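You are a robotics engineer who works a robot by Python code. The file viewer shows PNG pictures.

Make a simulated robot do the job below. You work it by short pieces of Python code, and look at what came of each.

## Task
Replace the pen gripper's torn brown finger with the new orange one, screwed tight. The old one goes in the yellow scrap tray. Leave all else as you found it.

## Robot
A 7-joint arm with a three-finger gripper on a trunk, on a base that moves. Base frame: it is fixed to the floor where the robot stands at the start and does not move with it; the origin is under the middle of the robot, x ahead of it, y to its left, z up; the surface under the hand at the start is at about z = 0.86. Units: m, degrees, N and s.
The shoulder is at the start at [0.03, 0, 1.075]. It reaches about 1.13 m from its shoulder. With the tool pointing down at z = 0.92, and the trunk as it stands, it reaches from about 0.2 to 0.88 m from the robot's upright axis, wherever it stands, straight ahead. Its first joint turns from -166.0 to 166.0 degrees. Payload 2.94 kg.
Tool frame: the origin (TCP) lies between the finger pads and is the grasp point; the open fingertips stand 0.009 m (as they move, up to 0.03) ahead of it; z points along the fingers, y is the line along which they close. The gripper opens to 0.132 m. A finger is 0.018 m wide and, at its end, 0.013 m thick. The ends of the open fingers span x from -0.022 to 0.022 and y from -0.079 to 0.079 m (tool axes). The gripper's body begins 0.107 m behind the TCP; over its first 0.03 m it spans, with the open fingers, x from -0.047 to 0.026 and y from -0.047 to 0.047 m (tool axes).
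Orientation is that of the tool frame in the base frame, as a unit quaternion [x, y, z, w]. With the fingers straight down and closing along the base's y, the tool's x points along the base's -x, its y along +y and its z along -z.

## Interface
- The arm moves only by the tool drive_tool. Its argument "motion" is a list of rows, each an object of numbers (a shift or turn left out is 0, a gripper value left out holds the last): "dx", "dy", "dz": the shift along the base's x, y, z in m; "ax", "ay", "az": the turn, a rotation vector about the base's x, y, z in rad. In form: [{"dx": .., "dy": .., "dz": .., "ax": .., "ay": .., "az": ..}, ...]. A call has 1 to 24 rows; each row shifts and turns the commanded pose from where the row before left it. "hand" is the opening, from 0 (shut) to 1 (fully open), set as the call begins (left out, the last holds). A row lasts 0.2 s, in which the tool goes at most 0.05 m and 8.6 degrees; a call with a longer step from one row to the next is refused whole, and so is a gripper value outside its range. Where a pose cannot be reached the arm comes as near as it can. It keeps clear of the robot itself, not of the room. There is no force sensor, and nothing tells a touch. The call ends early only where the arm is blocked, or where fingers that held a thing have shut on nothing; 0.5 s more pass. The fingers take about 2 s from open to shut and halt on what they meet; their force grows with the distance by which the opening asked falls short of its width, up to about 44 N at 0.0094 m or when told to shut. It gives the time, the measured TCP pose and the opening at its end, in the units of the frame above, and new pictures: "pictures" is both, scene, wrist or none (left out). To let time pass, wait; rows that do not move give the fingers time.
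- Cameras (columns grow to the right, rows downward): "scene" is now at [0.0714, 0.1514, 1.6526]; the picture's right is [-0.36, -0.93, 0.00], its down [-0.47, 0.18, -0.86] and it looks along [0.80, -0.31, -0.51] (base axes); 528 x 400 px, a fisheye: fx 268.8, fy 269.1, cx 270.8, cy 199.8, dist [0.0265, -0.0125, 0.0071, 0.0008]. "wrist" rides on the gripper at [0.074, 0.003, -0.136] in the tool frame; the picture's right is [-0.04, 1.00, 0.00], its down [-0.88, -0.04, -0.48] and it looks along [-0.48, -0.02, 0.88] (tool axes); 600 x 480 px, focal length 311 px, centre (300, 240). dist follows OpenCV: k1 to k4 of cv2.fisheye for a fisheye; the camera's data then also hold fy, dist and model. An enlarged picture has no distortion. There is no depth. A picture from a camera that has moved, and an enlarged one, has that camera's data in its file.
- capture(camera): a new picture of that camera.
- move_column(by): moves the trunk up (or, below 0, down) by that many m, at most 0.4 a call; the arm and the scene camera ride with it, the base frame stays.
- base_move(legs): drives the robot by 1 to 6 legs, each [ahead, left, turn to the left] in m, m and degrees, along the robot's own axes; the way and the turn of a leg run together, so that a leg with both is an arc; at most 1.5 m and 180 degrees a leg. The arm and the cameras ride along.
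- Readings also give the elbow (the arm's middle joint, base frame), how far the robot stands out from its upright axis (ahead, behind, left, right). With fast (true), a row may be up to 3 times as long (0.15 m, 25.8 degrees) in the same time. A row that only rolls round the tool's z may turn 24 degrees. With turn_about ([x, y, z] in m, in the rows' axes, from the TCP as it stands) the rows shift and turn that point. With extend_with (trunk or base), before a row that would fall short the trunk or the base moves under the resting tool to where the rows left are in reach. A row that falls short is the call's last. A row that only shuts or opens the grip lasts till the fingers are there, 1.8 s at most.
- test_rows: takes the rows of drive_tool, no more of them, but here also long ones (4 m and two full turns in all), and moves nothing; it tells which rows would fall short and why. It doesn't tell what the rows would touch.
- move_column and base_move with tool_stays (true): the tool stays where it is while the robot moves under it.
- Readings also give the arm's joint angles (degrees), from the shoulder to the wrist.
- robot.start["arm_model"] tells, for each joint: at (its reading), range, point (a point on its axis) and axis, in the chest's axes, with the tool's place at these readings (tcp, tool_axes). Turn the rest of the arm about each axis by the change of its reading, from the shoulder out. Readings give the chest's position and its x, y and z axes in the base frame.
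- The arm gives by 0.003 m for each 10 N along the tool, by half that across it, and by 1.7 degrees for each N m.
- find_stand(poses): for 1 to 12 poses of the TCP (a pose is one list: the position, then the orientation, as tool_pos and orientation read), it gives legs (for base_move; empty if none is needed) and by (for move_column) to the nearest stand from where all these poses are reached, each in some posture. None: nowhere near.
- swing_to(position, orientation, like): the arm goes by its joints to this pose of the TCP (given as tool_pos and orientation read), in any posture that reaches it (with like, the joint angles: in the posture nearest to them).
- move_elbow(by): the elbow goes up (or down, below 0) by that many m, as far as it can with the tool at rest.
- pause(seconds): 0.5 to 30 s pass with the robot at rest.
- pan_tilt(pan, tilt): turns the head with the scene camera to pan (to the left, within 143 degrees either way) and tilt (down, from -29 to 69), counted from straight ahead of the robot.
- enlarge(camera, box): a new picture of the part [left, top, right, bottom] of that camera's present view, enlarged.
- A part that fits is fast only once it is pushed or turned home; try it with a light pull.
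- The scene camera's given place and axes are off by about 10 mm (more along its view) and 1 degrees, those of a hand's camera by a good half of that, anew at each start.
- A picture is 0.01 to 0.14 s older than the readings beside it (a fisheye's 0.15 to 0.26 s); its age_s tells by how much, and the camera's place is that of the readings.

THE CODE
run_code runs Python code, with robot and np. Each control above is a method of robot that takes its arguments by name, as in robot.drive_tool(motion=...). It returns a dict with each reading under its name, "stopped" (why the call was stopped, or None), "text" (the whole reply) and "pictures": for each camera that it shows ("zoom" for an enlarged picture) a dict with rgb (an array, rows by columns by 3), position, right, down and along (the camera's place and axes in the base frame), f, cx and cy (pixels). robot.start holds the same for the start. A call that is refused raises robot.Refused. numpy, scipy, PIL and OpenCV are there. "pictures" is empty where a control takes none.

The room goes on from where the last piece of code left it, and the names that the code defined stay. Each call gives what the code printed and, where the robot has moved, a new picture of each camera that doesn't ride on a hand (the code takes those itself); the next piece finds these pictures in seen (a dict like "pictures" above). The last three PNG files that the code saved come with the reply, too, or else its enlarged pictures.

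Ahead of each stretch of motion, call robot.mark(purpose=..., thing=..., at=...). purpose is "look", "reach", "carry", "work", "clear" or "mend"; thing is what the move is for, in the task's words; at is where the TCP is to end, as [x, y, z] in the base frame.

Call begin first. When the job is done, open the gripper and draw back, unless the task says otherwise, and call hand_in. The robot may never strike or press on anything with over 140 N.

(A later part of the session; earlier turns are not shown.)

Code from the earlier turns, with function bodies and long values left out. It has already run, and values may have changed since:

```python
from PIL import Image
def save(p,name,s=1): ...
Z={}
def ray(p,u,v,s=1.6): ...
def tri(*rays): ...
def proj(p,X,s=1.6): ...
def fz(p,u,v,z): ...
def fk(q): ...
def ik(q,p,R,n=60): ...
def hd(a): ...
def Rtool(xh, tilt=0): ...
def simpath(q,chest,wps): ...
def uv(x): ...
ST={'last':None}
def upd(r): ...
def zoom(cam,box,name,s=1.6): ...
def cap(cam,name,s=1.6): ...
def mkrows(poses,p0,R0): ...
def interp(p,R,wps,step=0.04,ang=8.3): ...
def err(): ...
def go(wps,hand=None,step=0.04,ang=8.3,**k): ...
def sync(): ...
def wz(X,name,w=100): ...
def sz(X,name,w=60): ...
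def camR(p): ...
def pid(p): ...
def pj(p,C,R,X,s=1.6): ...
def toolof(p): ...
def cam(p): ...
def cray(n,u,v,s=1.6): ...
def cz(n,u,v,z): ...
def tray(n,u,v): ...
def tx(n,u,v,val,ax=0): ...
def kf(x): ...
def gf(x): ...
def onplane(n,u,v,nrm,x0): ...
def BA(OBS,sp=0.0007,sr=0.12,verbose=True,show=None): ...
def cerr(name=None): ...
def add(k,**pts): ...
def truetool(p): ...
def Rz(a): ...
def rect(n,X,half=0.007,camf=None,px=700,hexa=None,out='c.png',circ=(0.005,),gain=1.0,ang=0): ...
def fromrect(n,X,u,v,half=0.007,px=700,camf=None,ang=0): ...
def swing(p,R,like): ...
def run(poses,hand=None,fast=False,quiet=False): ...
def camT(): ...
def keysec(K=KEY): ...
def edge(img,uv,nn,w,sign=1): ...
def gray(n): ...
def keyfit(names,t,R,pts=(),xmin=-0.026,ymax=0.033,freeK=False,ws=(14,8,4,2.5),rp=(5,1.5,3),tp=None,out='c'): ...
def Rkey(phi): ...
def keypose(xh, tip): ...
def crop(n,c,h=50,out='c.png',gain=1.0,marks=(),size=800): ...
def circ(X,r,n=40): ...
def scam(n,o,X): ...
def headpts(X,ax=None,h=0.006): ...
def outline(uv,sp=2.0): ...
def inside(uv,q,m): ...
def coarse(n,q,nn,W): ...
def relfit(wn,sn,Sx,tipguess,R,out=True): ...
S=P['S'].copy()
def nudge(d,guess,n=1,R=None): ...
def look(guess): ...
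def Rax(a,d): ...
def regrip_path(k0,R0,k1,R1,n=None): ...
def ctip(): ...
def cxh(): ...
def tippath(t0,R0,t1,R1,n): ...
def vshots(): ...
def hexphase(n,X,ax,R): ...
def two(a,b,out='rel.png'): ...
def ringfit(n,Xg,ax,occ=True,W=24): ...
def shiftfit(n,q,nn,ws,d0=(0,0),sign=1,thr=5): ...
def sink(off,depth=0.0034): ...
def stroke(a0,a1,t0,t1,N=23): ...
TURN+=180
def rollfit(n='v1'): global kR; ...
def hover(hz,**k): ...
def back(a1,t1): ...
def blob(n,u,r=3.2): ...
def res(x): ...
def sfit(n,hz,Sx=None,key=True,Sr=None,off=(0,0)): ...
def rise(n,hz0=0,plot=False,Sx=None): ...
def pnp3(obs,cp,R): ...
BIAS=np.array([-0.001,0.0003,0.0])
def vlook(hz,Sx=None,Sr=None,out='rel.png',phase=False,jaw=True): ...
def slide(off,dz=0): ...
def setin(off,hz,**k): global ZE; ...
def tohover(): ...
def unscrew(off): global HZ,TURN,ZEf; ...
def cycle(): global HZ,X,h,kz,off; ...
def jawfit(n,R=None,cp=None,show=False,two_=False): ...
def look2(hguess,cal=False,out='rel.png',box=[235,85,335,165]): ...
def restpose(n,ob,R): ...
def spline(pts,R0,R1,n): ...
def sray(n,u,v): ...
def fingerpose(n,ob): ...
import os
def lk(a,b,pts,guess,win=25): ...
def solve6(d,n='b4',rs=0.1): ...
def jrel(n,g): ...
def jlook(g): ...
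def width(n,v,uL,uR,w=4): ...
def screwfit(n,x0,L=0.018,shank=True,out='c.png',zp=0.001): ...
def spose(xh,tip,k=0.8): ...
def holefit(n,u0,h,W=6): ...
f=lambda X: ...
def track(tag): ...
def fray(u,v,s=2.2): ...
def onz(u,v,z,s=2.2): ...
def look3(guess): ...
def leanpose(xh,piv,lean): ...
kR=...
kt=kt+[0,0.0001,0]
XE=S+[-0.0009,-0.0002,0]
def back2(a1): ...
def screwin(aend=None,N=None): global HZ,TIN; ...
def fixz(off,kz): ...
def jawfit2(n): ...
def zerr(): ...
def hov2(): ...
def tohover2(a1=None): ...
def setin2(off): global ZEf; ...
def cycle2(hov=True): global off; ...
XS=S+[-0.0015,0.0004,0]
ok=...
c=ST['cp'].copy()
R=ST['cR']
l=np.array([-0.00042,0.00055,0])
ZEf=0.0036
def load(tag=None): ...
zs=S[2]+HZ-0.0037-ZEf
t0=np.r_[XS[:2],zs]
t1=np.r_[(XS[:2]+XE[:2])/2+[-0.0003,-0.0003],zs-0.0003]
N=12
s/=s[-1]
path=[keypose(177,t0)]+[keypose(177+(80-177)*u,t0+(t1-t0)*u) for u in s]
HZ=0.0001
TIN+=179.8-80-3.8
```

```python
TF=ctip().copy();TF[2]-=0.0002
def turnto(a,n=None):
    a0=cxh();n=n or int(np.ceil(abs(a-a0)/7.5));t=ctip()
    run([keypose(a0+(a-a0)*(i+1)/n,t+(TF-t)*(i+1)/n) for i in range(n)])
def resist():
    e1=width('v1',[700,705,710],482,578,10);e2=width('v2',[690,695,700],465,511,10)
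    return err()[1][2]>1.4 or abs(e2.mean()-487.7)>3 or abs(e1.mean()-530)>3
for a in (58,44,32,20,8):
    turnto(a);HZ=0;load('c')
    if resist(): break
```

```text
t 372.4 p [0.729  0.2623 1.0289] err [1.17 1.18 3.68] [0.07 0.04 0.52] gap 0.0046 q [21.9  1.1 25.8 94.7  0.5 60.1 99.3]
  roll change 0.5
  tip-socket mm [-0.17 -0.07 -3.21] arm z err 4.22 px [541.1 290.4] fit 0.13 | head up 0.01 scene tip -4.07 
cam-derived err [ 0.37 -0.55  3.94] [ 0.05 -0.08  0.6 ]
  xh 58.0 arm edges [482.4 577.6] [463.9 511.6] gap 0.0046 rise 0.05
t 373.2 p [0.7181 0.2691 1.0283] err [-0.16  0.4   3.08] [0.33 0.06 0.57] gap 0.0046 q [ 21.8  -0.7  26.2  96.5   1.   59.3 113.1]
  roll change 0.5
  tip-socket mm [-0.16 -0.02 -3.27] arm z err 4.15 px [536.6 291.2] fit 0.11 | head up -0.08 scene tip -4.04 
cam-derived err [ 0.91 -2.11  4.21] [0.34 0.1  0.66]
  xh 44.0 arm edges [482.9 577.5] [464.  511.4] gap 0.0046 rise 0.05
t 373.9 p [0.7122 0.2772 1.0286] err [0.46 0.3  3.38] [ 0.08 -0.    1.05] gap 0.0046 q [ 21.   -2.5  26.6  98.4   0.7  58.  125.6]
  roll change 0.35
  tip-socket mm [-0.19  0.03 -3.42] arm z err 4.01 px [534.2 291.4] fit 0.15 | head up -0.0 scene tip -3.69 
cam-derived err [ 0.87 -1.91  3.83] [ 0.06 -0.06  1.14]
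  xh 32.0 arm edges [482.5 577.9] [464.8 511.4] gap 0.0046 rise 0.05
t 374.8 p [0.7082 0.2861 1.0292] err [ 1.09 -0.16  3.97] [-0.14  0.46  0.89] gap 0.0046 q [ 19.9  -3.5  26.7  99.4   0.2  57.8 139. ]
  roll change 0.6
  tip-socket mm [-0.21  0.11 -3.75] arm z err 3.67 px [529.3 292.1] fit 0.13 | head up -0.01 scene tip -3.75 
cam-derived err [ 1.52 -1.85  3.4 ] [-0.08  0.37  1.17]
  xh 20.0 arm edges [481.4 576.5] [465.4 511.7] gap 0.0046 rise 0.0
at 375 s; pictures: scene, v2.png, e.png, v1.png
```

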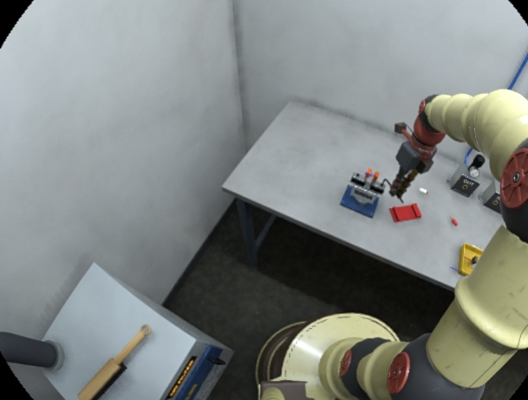

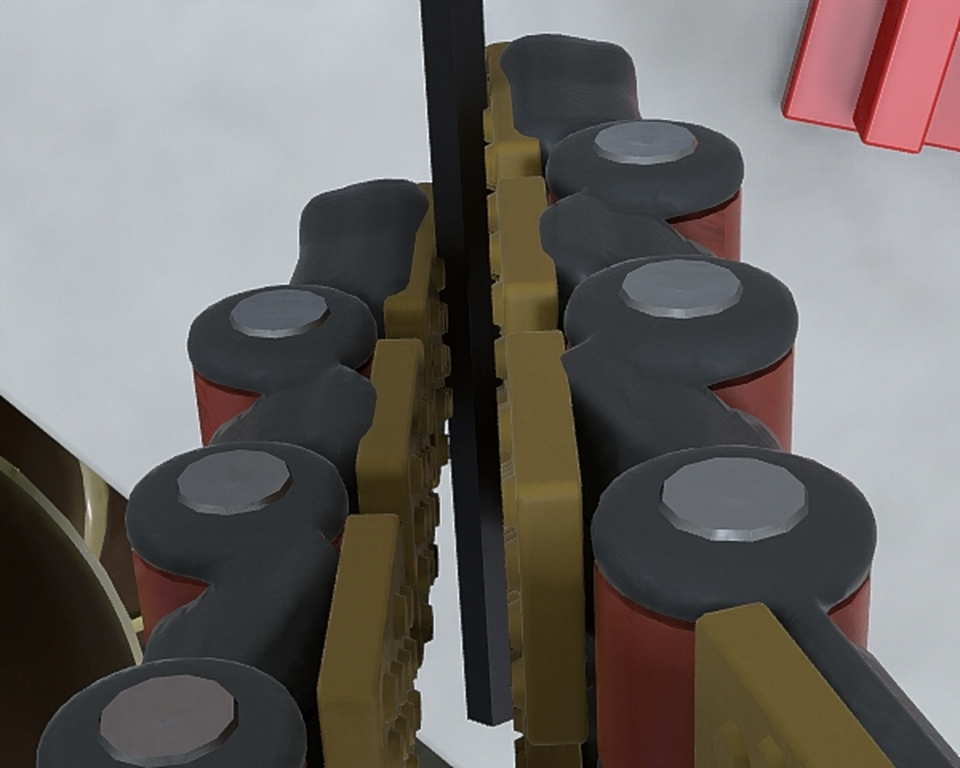

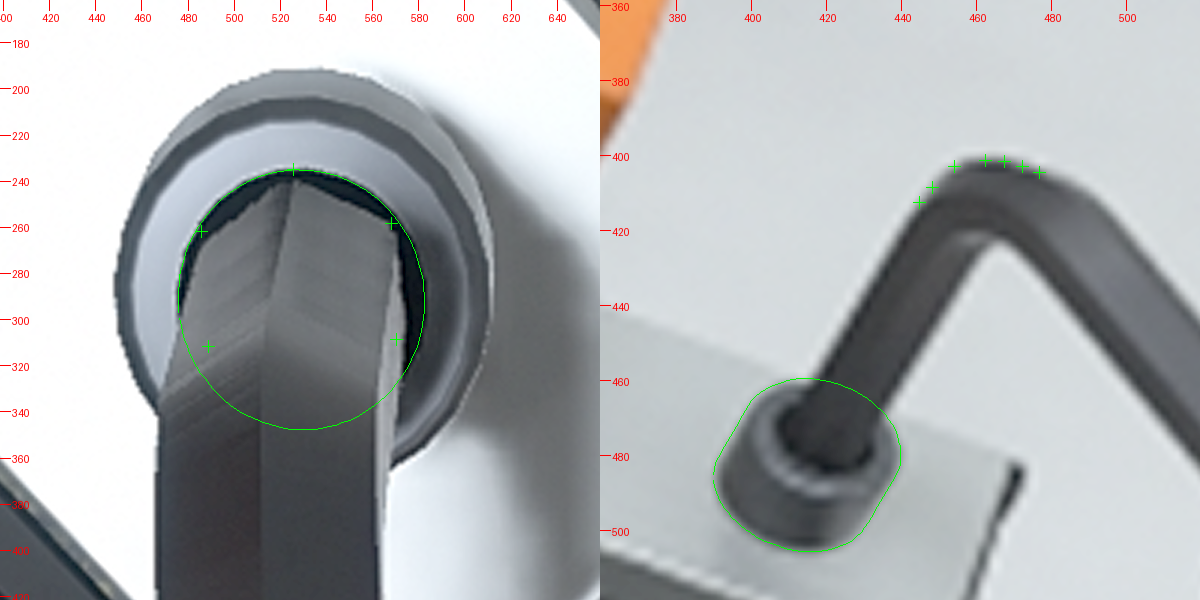

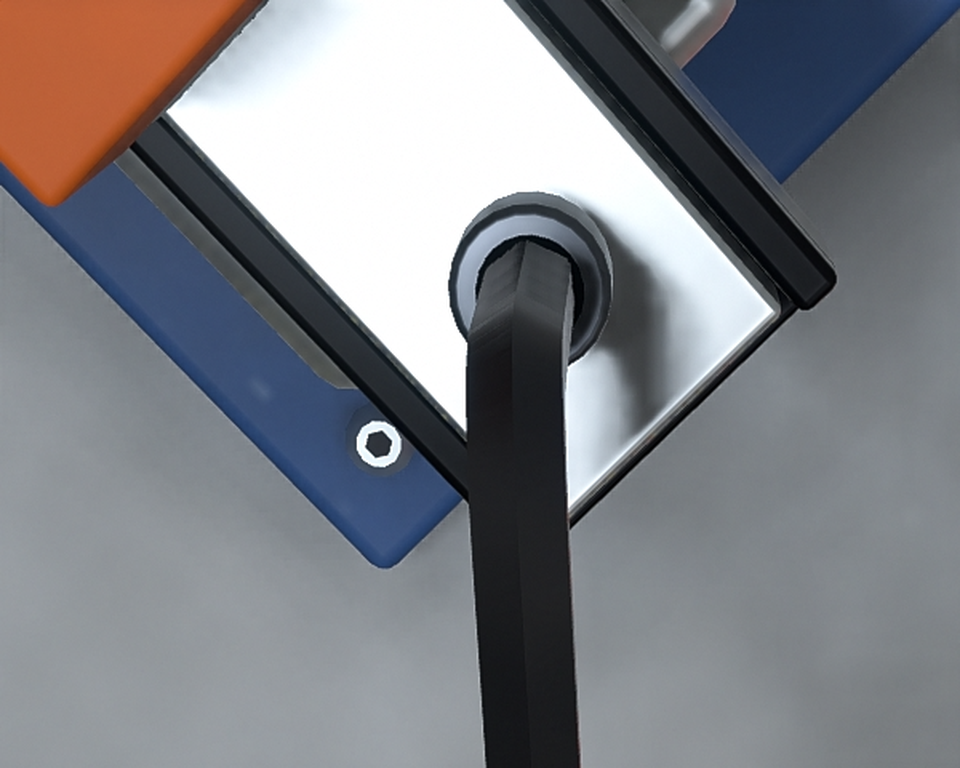

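```python
turnto(12,2);load('d')
```

```text
t 375.4 p [0.7054 0.2924 1.029 ] err [ 0.25 -0.65  3.77] [-0.08  0.34  1.13] gap 0.0047 q [ 19.1  -4.3  26.9 100.2  -0.2  57.3 147.9]
  roll change 0.4
  tip-socket mm [-0.14  0.14 -3.32] arm z err 4.1 px [526.1 292.1] fit 0.14 | head up 0.15 scene tip -3.68 
cam-derived err [ 1.44 -0.86  4.35] [0.   0.37 1.33]
  xh 12.0 arm edges [481.7 576.7] [465.4 515.5] gap 0.0047 rise 0.15
at 375 s; pictures: scene, v2.png, e.png, v1.png
```

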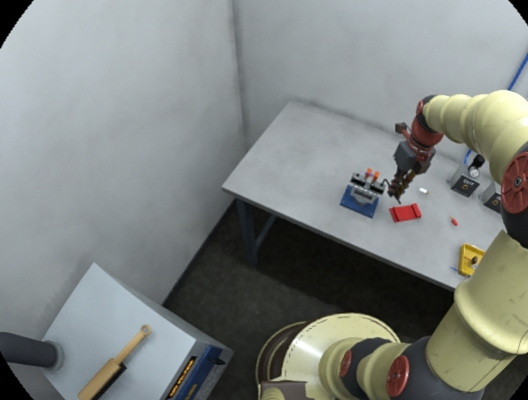

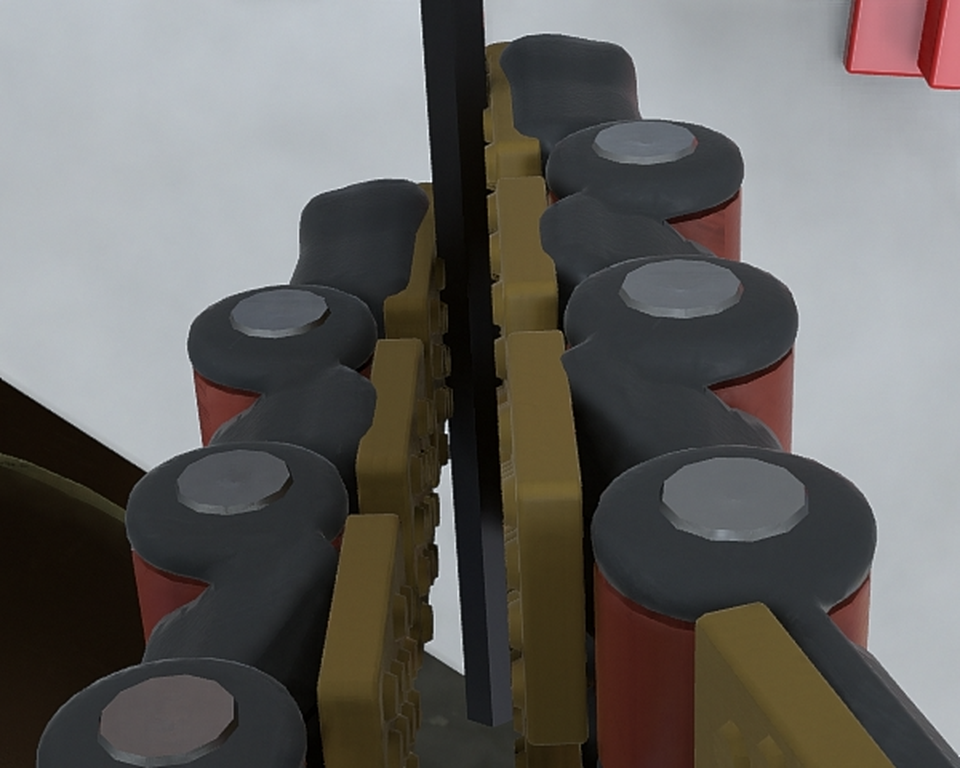

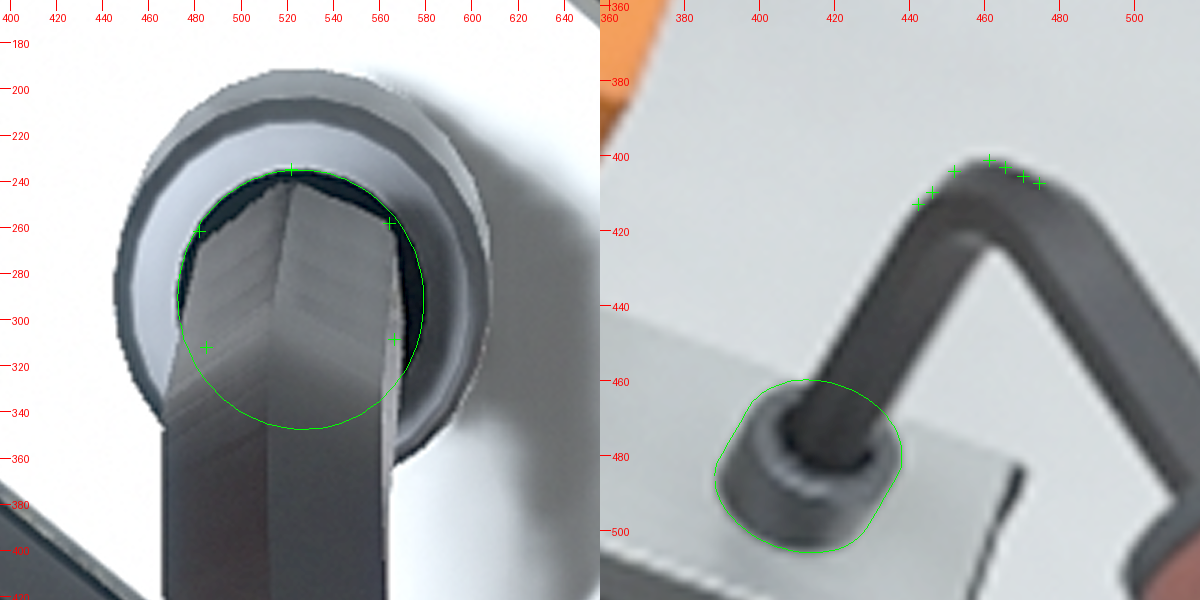

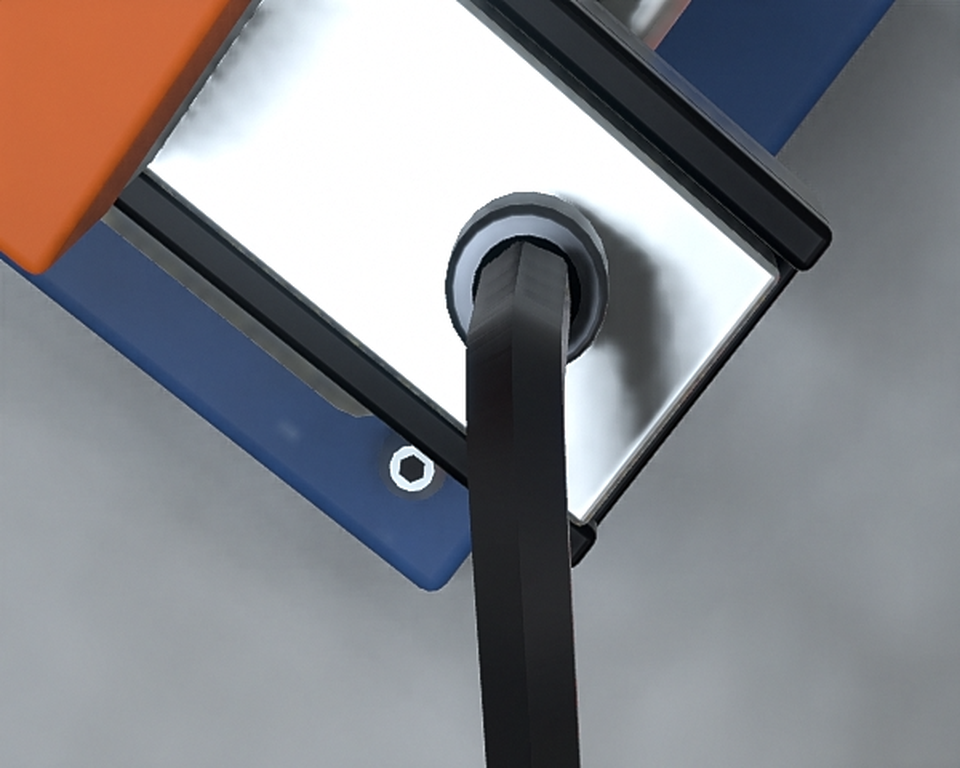

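```python
TF=TF+[0.0003,0.0003,0];turnto(4,2);load('e');os.remove('v2.png')
```

```text
t 376.2 p [0.7037 0.2979 1.028 ] err [-0.77 -2.4   2.77] [0.11 0.37 1.3 ] gap 0.0047 q [ 18.1  -4.7  27.  100.7  -0.6  57.1 157. ]
  roll change 0.8
  tip-socket mm [-0.27  0.24 -4.46] arm z err 2.96 px [520.1 292.7] fit 0.14 | head up 0.04 scene tip -3.56 
cam-derived err [ 1.1  -2.14  3.15] [-0.04  0.45  1.31]
  xh 4.0 arm edges [481.4 576.3] [465.6 519.7] gap 0.0047 rise 0.1
at 376 s; pictures: scene, e.png, v1.png
```

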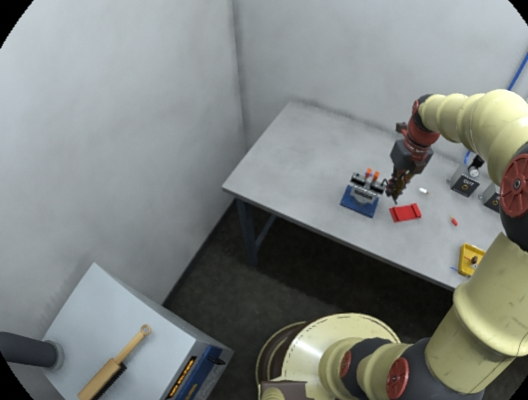

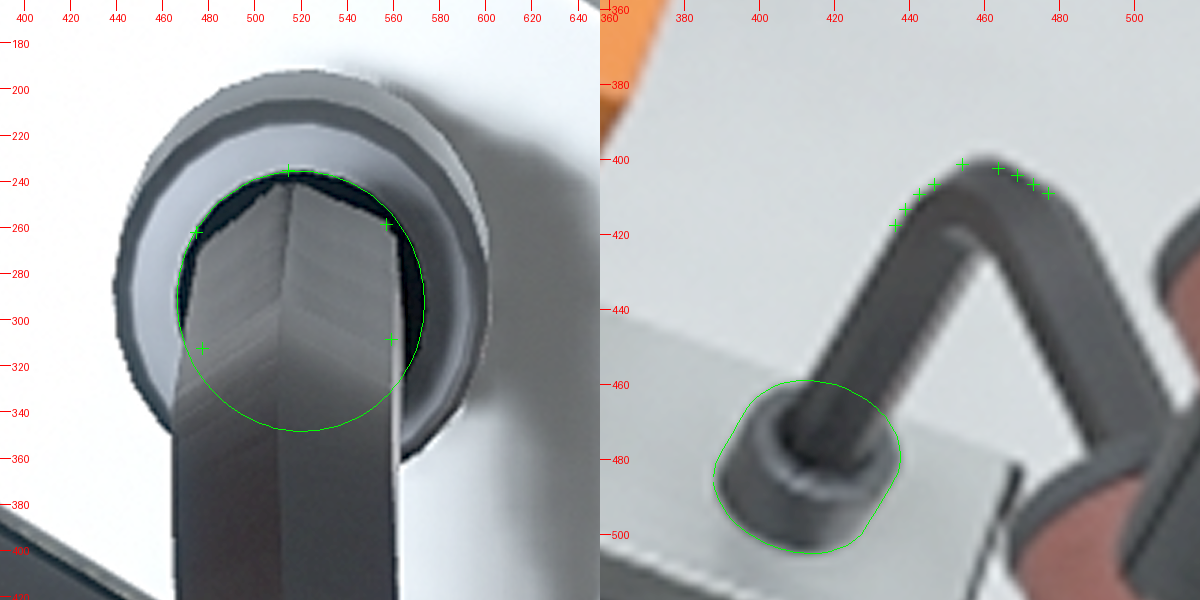

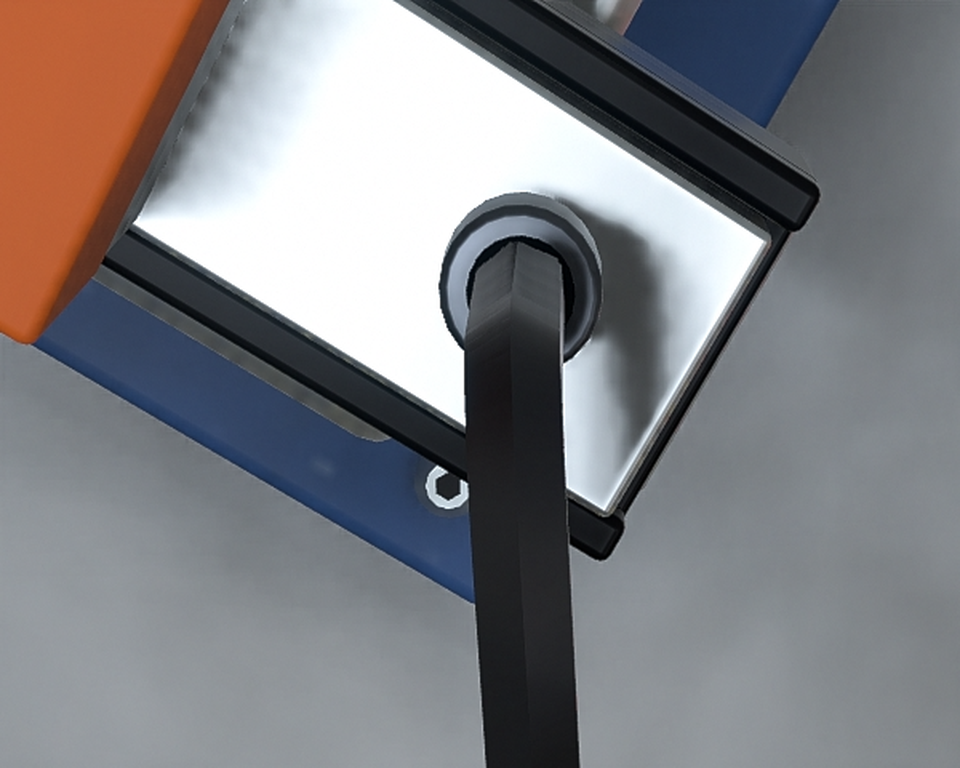

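```python
ims=[]
for n,c in (('v1b',(546,290)),('v1c',(529,292)),('v1d',(526,292)),('v1e',(520,293))):
    crop(n,(c[0],c[1]-15),75,'a.png',3.0,size=600);ims.append(np.array(Image.open('a.png')))
os.remove('a.png');Image.fromarray(np.vstack([np.hstack(ims[:2]),np.hstack(ims[2:])])).save('rel.png')
```

```text
at 376 s; pictures: rel.png
```

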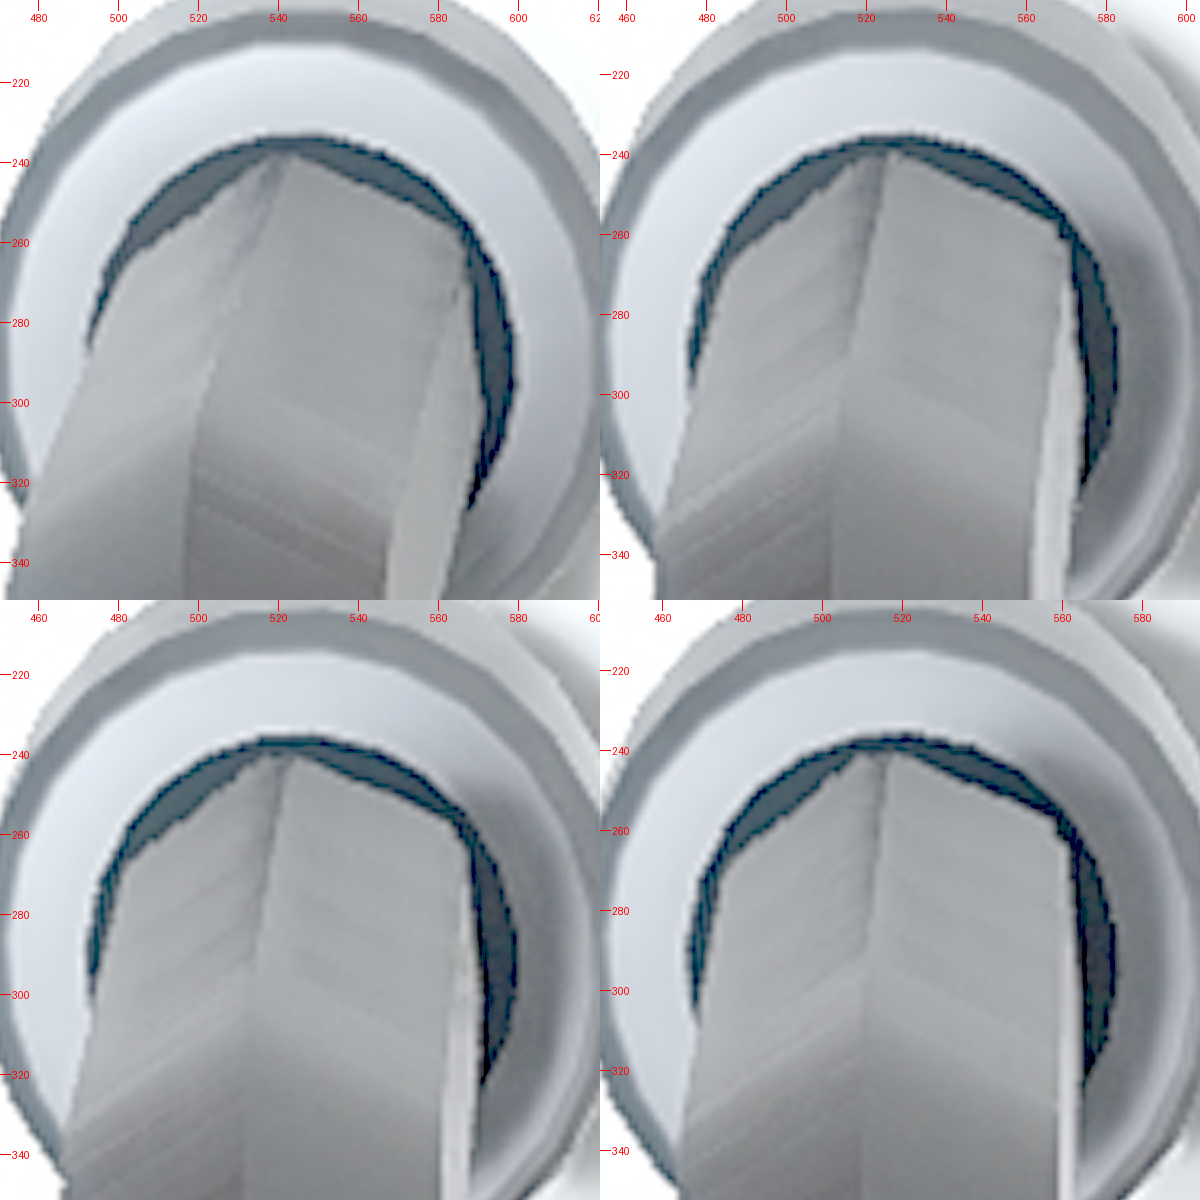

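```python
def vfit(u,out=None):
    for n in ('v1','v2'): save(Z[n],n+'.png',1.6)
    t,R,_=keyfit(['v1','v2'],kt,kR,pts=[('v1',(u[0],u[1]),(0,0.0296,0))],xmin=-0.026,ymax=0.002,rp=(3,0.2,3),tp=(0.002,0.003,0.0001),out=out)
    for n in ('v1','v2'): os.remove(n+'.png')
    W=toolof(Z['v1'])[1]@R;print('world: heading',np.degrees(np.arctan2(W[1,0],W[0,0])),'sag',np.degrees(np.arcsin(W[2,0])),'side',np.degrees(np.arcsin(W[2,2])));return t,R
print(kt,kR);t,R=vfit((520.1,292.7),'c')
```

```text
[0.0495 0.0001 0.0166] [[ 1.      0.0001  0.0035]
 [ 0.0035 -0.0222 -0.9997]
 [-0.0001  0.9998 -0.0222]]
key corner [49.5536 -0.1978 16.5782] tip [49.5547 -0.3915 49.5776] x [ 1.     -0.0039 -0.0001] y [ 0.     -0.0059  1.    ] angle from z 0.34 med px 0.07 sd [0.11 0.04 0.1 ] [0.13 0.2  0.15] 
world: heading 5.728462371019741 sag -0.4583799906904752 side -0.12917607782789653
at 376 s; pictures: c0.png, c1.png
```

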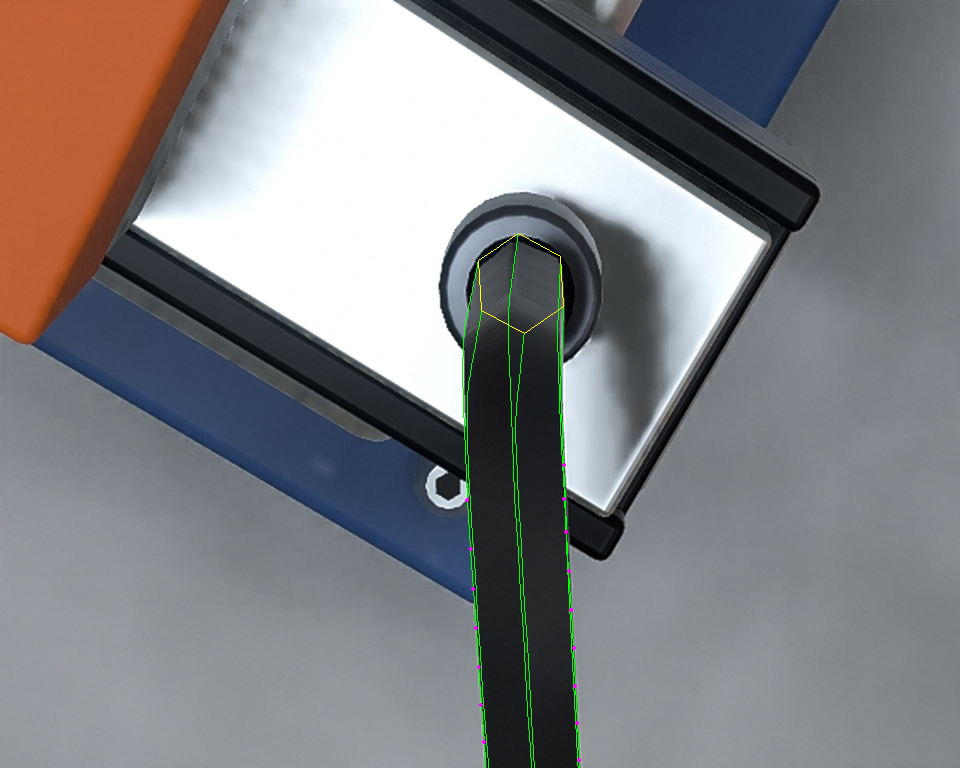

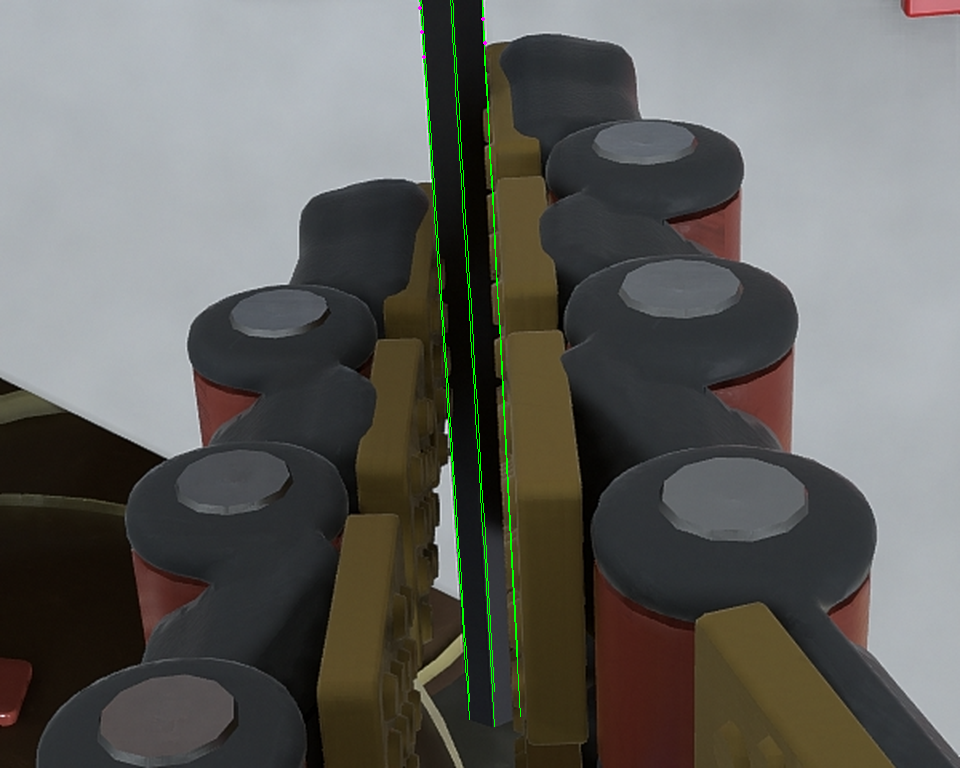

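```python
kt,kR=t,R
def pull(da,n=None,dz=0):
    n=n or int(np.ceil(abs(da)/6));t0=ctip();R0=ST['cR'].copy();path=[]
    for i in range(1,n+1):
        R=Rz(da*i/n)@R0;path.append((t0+[0,0,dz*i/n]-R@(kt+kR[:,1]*0.033),R))
    run(path)
def load2(tag):
    zoom('wrist',[235,95,335,175],'v1');zoom('wrist',[220,175,370,295],'v2');Z['v1'+tag]=Z['v1'];Z['v2'+tag]=Z['v2'];cerr('v1')
    ax=ST['cR'].T@[0,0,1.];X,u,dr,m,mk=ringfit('v1',kt+kR[:,1]*0.0296,ax);print('ring',np.round(u,1),'cxh',round(cxh(),1),'tip z',round((ctip()[2]+zerr()-S[2])*1e3,2));t,R=vfit(u)
    crop('v1',(u[0],u[1]-15),75,'c.png',3.0,size=600);save(Z['v2'],'v2.png',1.6);return t,R
pull(-10);t,R=load2('f')
```

```text
t 376.8 p [0.7042 0.3068 1.0289] err [-0.39 -2.14  3.67] [0.03 0.44 1.56] gap 0.0047 q [ 17.1  -5.1  27.1 101.1  -0.6  56.9 167.7]
cam-derived err [ 0.07 -3.31  3.77] [-0.06  0.33  1.63]
ring [518.8 293.5] cxh -5.6 tip z -3.68
key corner [49.5126 -0.2304 16.578 ] tip [49.5146 -0.479  49.577 ] x [ 1.     -0.0049 -0.0001] y [ 0.0001 -0.0075  1.    ] angle from z 0.43 med px 0.01 sd [0.11 0.04 0.1 ] [0.12 0.2  0.13] 
world: heading -3.8918924949969274 sag -0.3208339198218938 side -0.12428658863709939
at 377 s; pictures: scene, c.png, v2.png
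```

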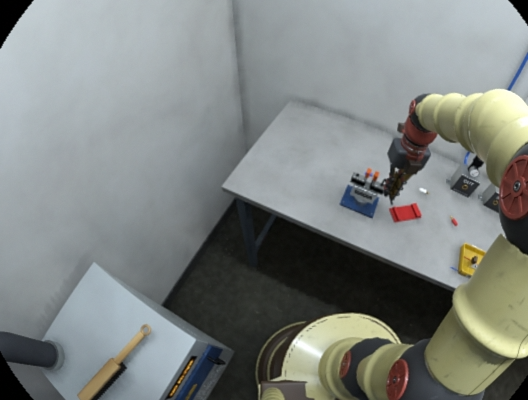

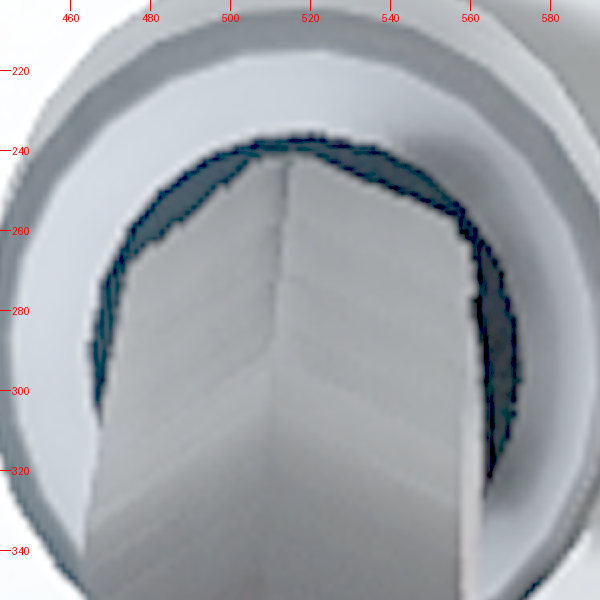

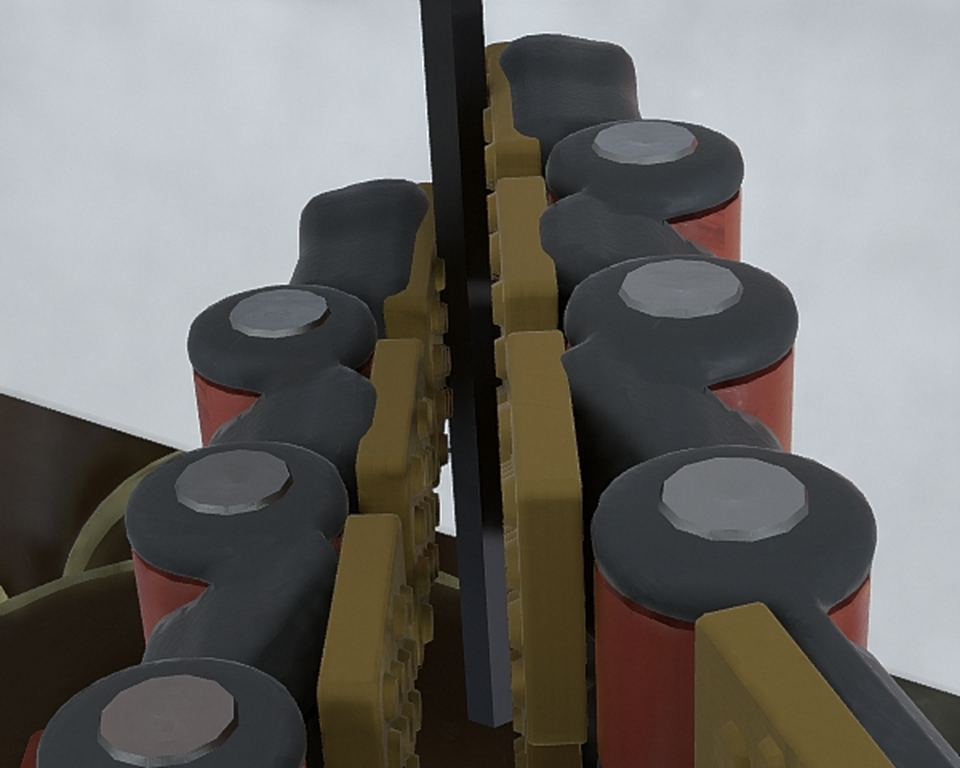

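```python
kt=np.array([0.0495,0.0001,0.0166]);kR=Rz(0.2)@Rkey(0.2);HZ=0;ZEf=0.0033
a0=cxh();t0=ctip();print(a0,(t0-S)*1e3);zt=S[2]-ZEf;at=lambda t,z:np.array([t[0],t[1],z]);a1=180.8
path=[keypose(a0+3,at(t0,zt-0.0032)),keypose(a0+5,at(t0,zt-0.0012)),keypose(a0+6.5,at(t0,zt+0.0022))]
N=21;s=np.r_[0.8,np.ones(N-2),0.6].cumsum();s/=s[-1]
if (a1-a0-6.5)/s.size*N/(N-0.6)>8.5: N=22;s=np.r_[0.8,np.ones(N-2),0.6].cumsum();s/=s[-1]
for u in s: path.append(keypose(a0+6.5+(a1-a0-6.5)*u,at(t0+(XS-t0)*u,zt+0.0016+0.0016*min(1,(1-u)/0.25))))
robot.mark(purpose='carry',thing='hex key, set anew in the screw',at=list(map(float,path[-1][0]-[0,0,0.005])))
run(path[:3],quiet=True);run(path[3:]);off=hov2();crop('v1',(530,285),100,'c.png',2.6)
```

```text
-6.001247711156766 [-0.6997 -0.1393 -7.4473]
t 382.6 p [0.802  0.3058 1.0358] err [-0.49  1.01  4.83] [-0.2  -0.    0.72] gap 0.0047 q [ 14.8   7.5  23.9  87.    0.1  61.3 -16.3]
  roll change -1.3
  tip-socket mm [0.13 0.54 3.14] arm z err 4.83 px [531.5 274.3] fit 0.14 | head up -0.11 scene tip 2.01
at 383 s; pictures: scene, h.png, c.png
```

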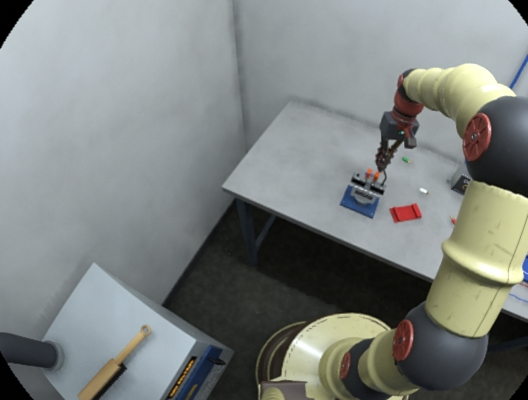

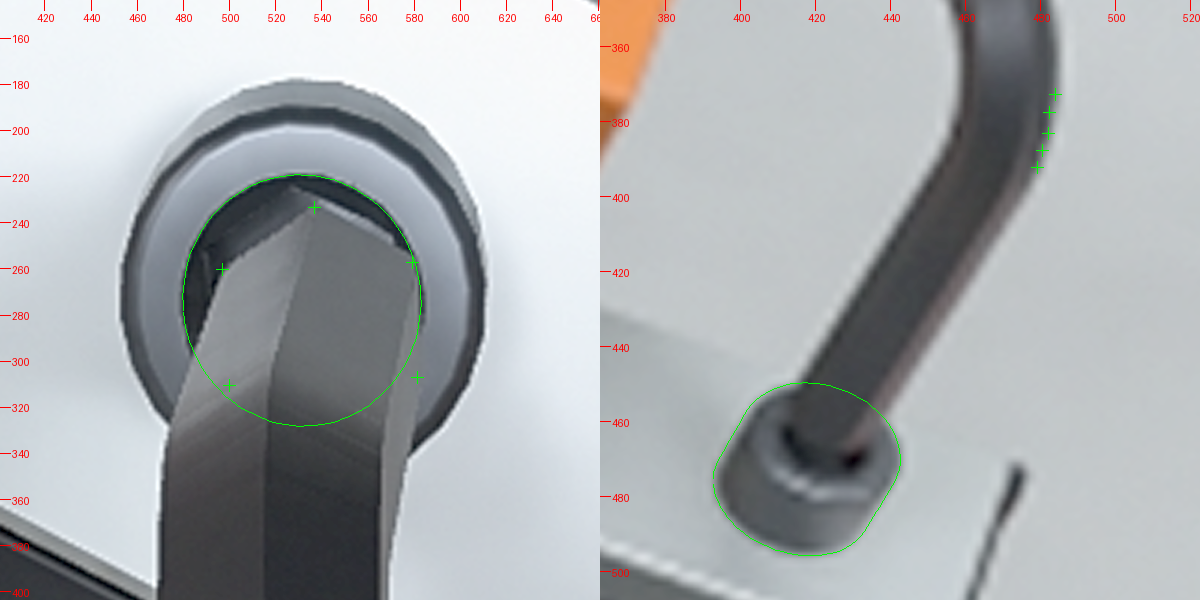

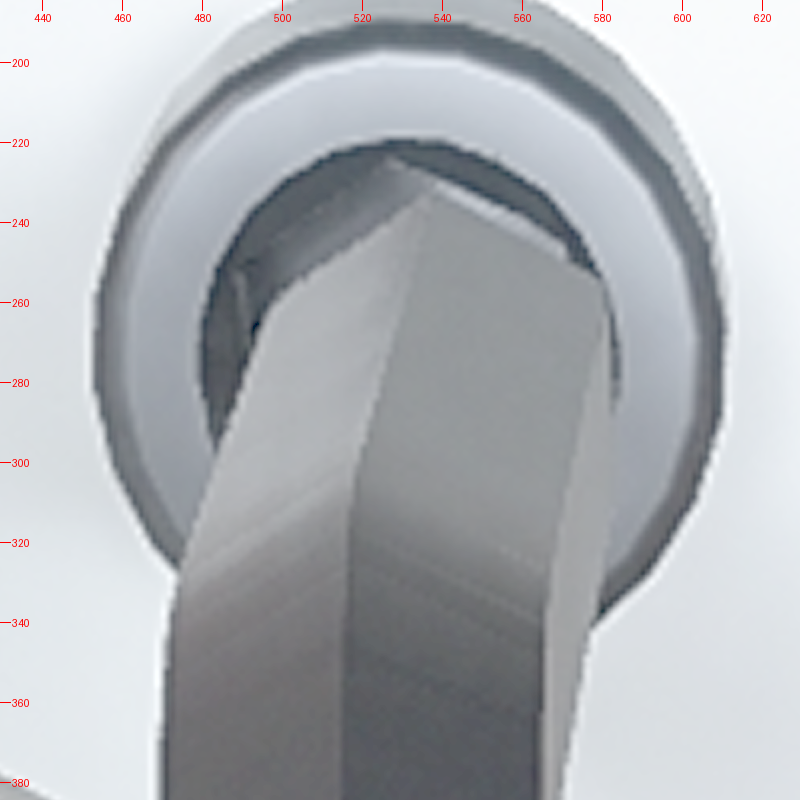

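```python
t0=ctip();l=-off*[0.8,0.8,0];dz=-off[2]-0.0024
robot.mark(purpose='work',thing='hex key into the screw',at=list(map(float,ST['cp']+[0,0,dz])))
run([keypose(181.3,t0+l+[0,0,dz*s]) for s in (0.15,0.4,0.72,1)],quiet=True);off=hov2()
```

```text
roll change 0.2
  tip-socket mm [ 0.18 -0.02 -3.17] arm z err 4.06 px [536.  289.2] fit 0.12 | head up -0.11 scene tip -2.06
at 384 s; pictures: scene, h.png
```

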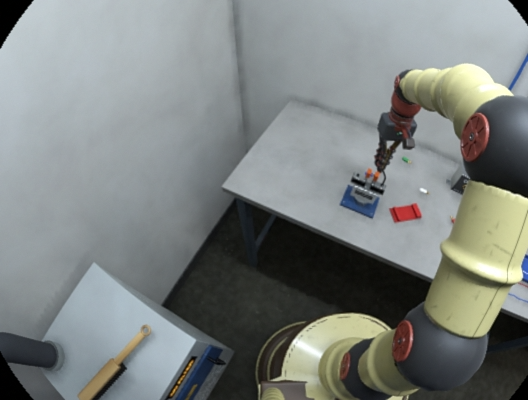

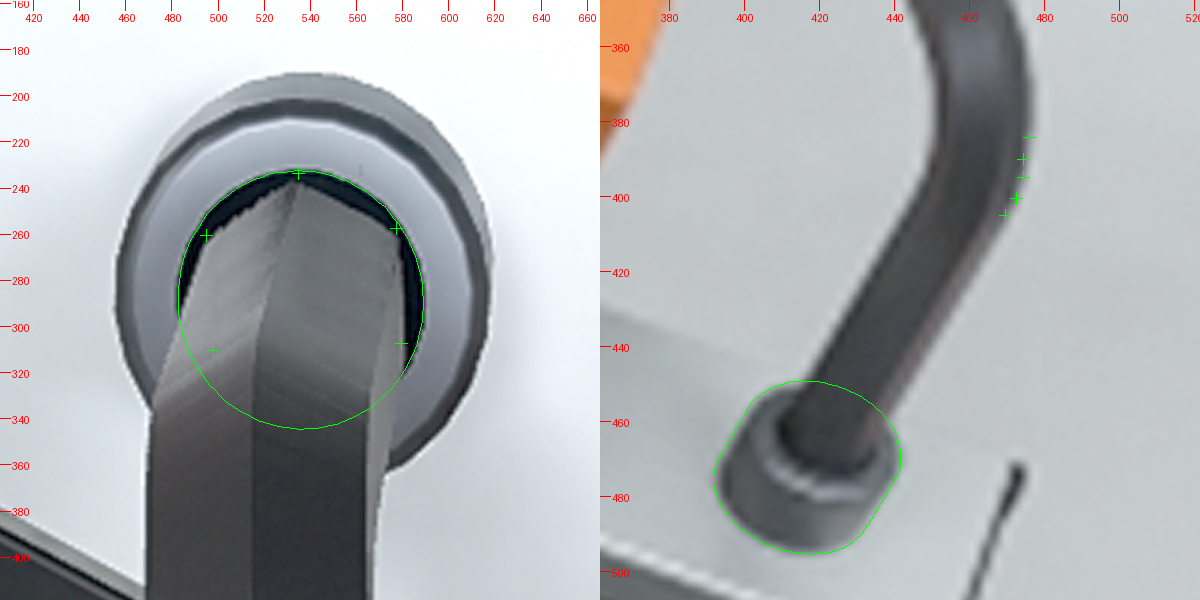

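```python
robot.mark(purpose='work',thing='screw of the new finger, tightened with the hex key',at=list(map(float,keypose(155,ctip())[0])))
t0=ctip();t1=t0-[0,0,0.0012]
run([keypose(180,t1),keypose(175,t1),keypose(169.5,t1),keypose(164.5,t1)]);t,R=load2('g')
```

```text
t 384.8 p [0.8009 0.2936 1.0281] err [0.23 2.22 3.86] [-0.04 -0.11  1.75] gap 0.0048 q [15.7  7.9 24.3 87.  -0.9 60.5 -1.5]
cam-derived err [1.56 1.53 5.52] [-0.04 -0.14  1.97]
ring [523.4 292.8] cxh 164.5 tip z -3.5
key corner [49.5364 -0.5195 16.6025] tip [49.5384 -0.1363 49.6002] x [ 1.     -0.0083  0.    ] y [0.0001 0.0116 0.9999] angle from z -0.67 med px 0.02 sd [0.11 0.03 0.1 ] [0.12 0.2  0.12] 
world: heading 167.13899699610798 sag -0.1420605803771245 side 0.24055269396955595
at 385 s; pictures: scene, c.png, v2.png
```

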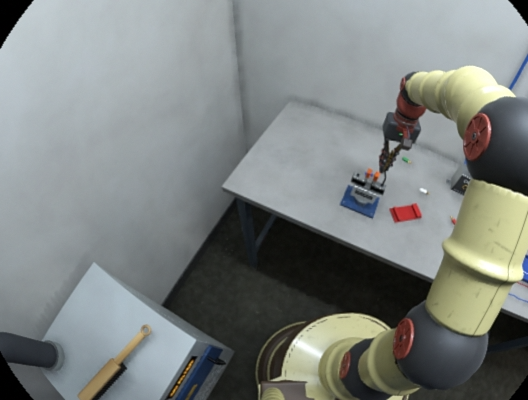

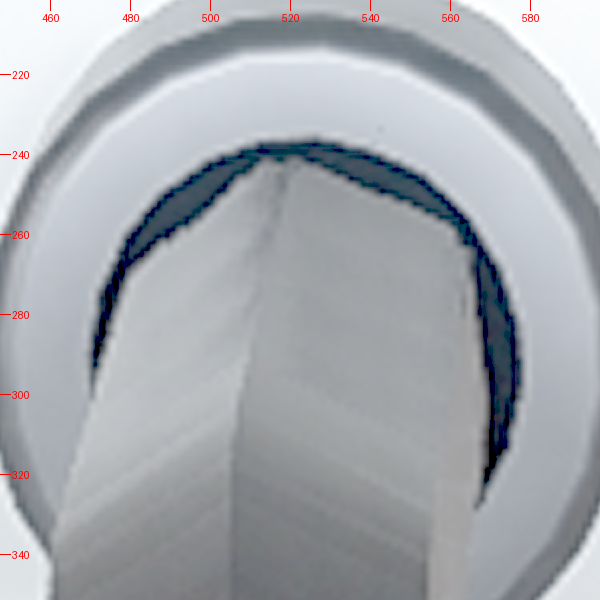

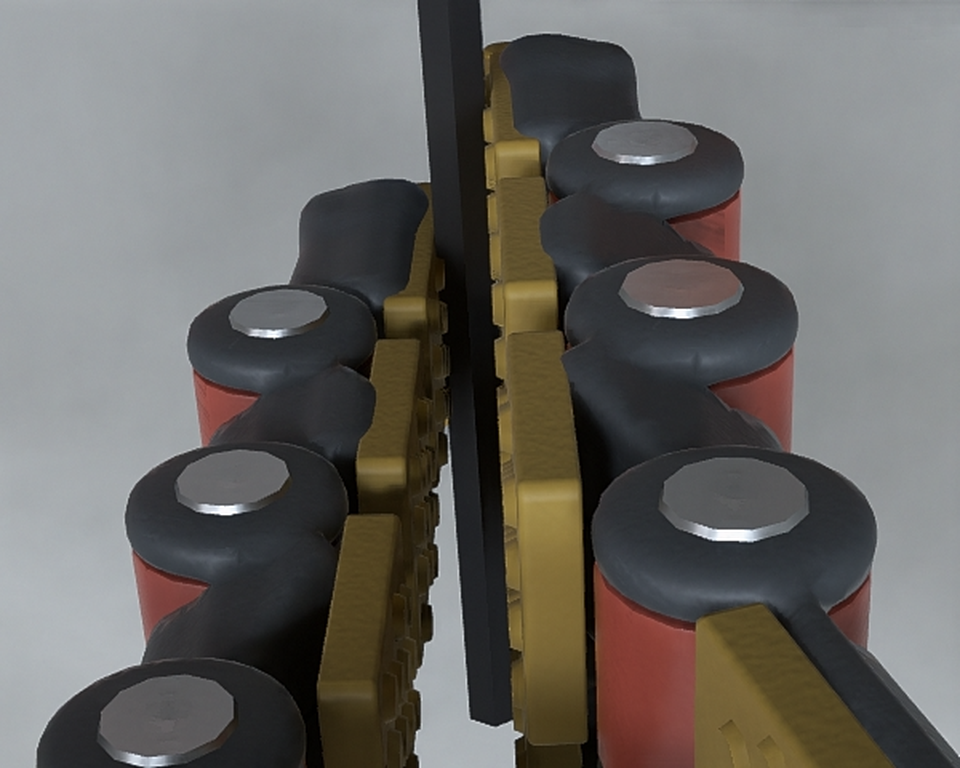

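```python
pull(-12,2);t,R=load2('h')
```

```text
t 385.5 p [0.7971 0.2831 1.0286] err [0.16 1.38 4.36] [ 0.11 -0.35  1.65] gap 0.0048 q [16.9  7.7 24.3 87.1 -0.7 60.5  9.3]
cam-derived err [2.69 1.35 4.57] [ 0.16 -0.41  1.74]
ring [521.8 293.2] cxh 152.5 tip z -3.85
key corner [49.5159 -0.5733 16.6027] tip [49.5192 -0.2371 49.601 ] x [ 1.     -0.0094 -0.    ] y [0.0001 0.0102 0.9999] angle from z -0.58 med px 0.03 sd [0.12 0.04 0.1 ] [0.12 0.2  0.15] 
world: heading 154.9764539229554 sag -0.28241767290119646 side -0.009706645415342746
at 386 s; pictures: scene, c.png, v2.png
```

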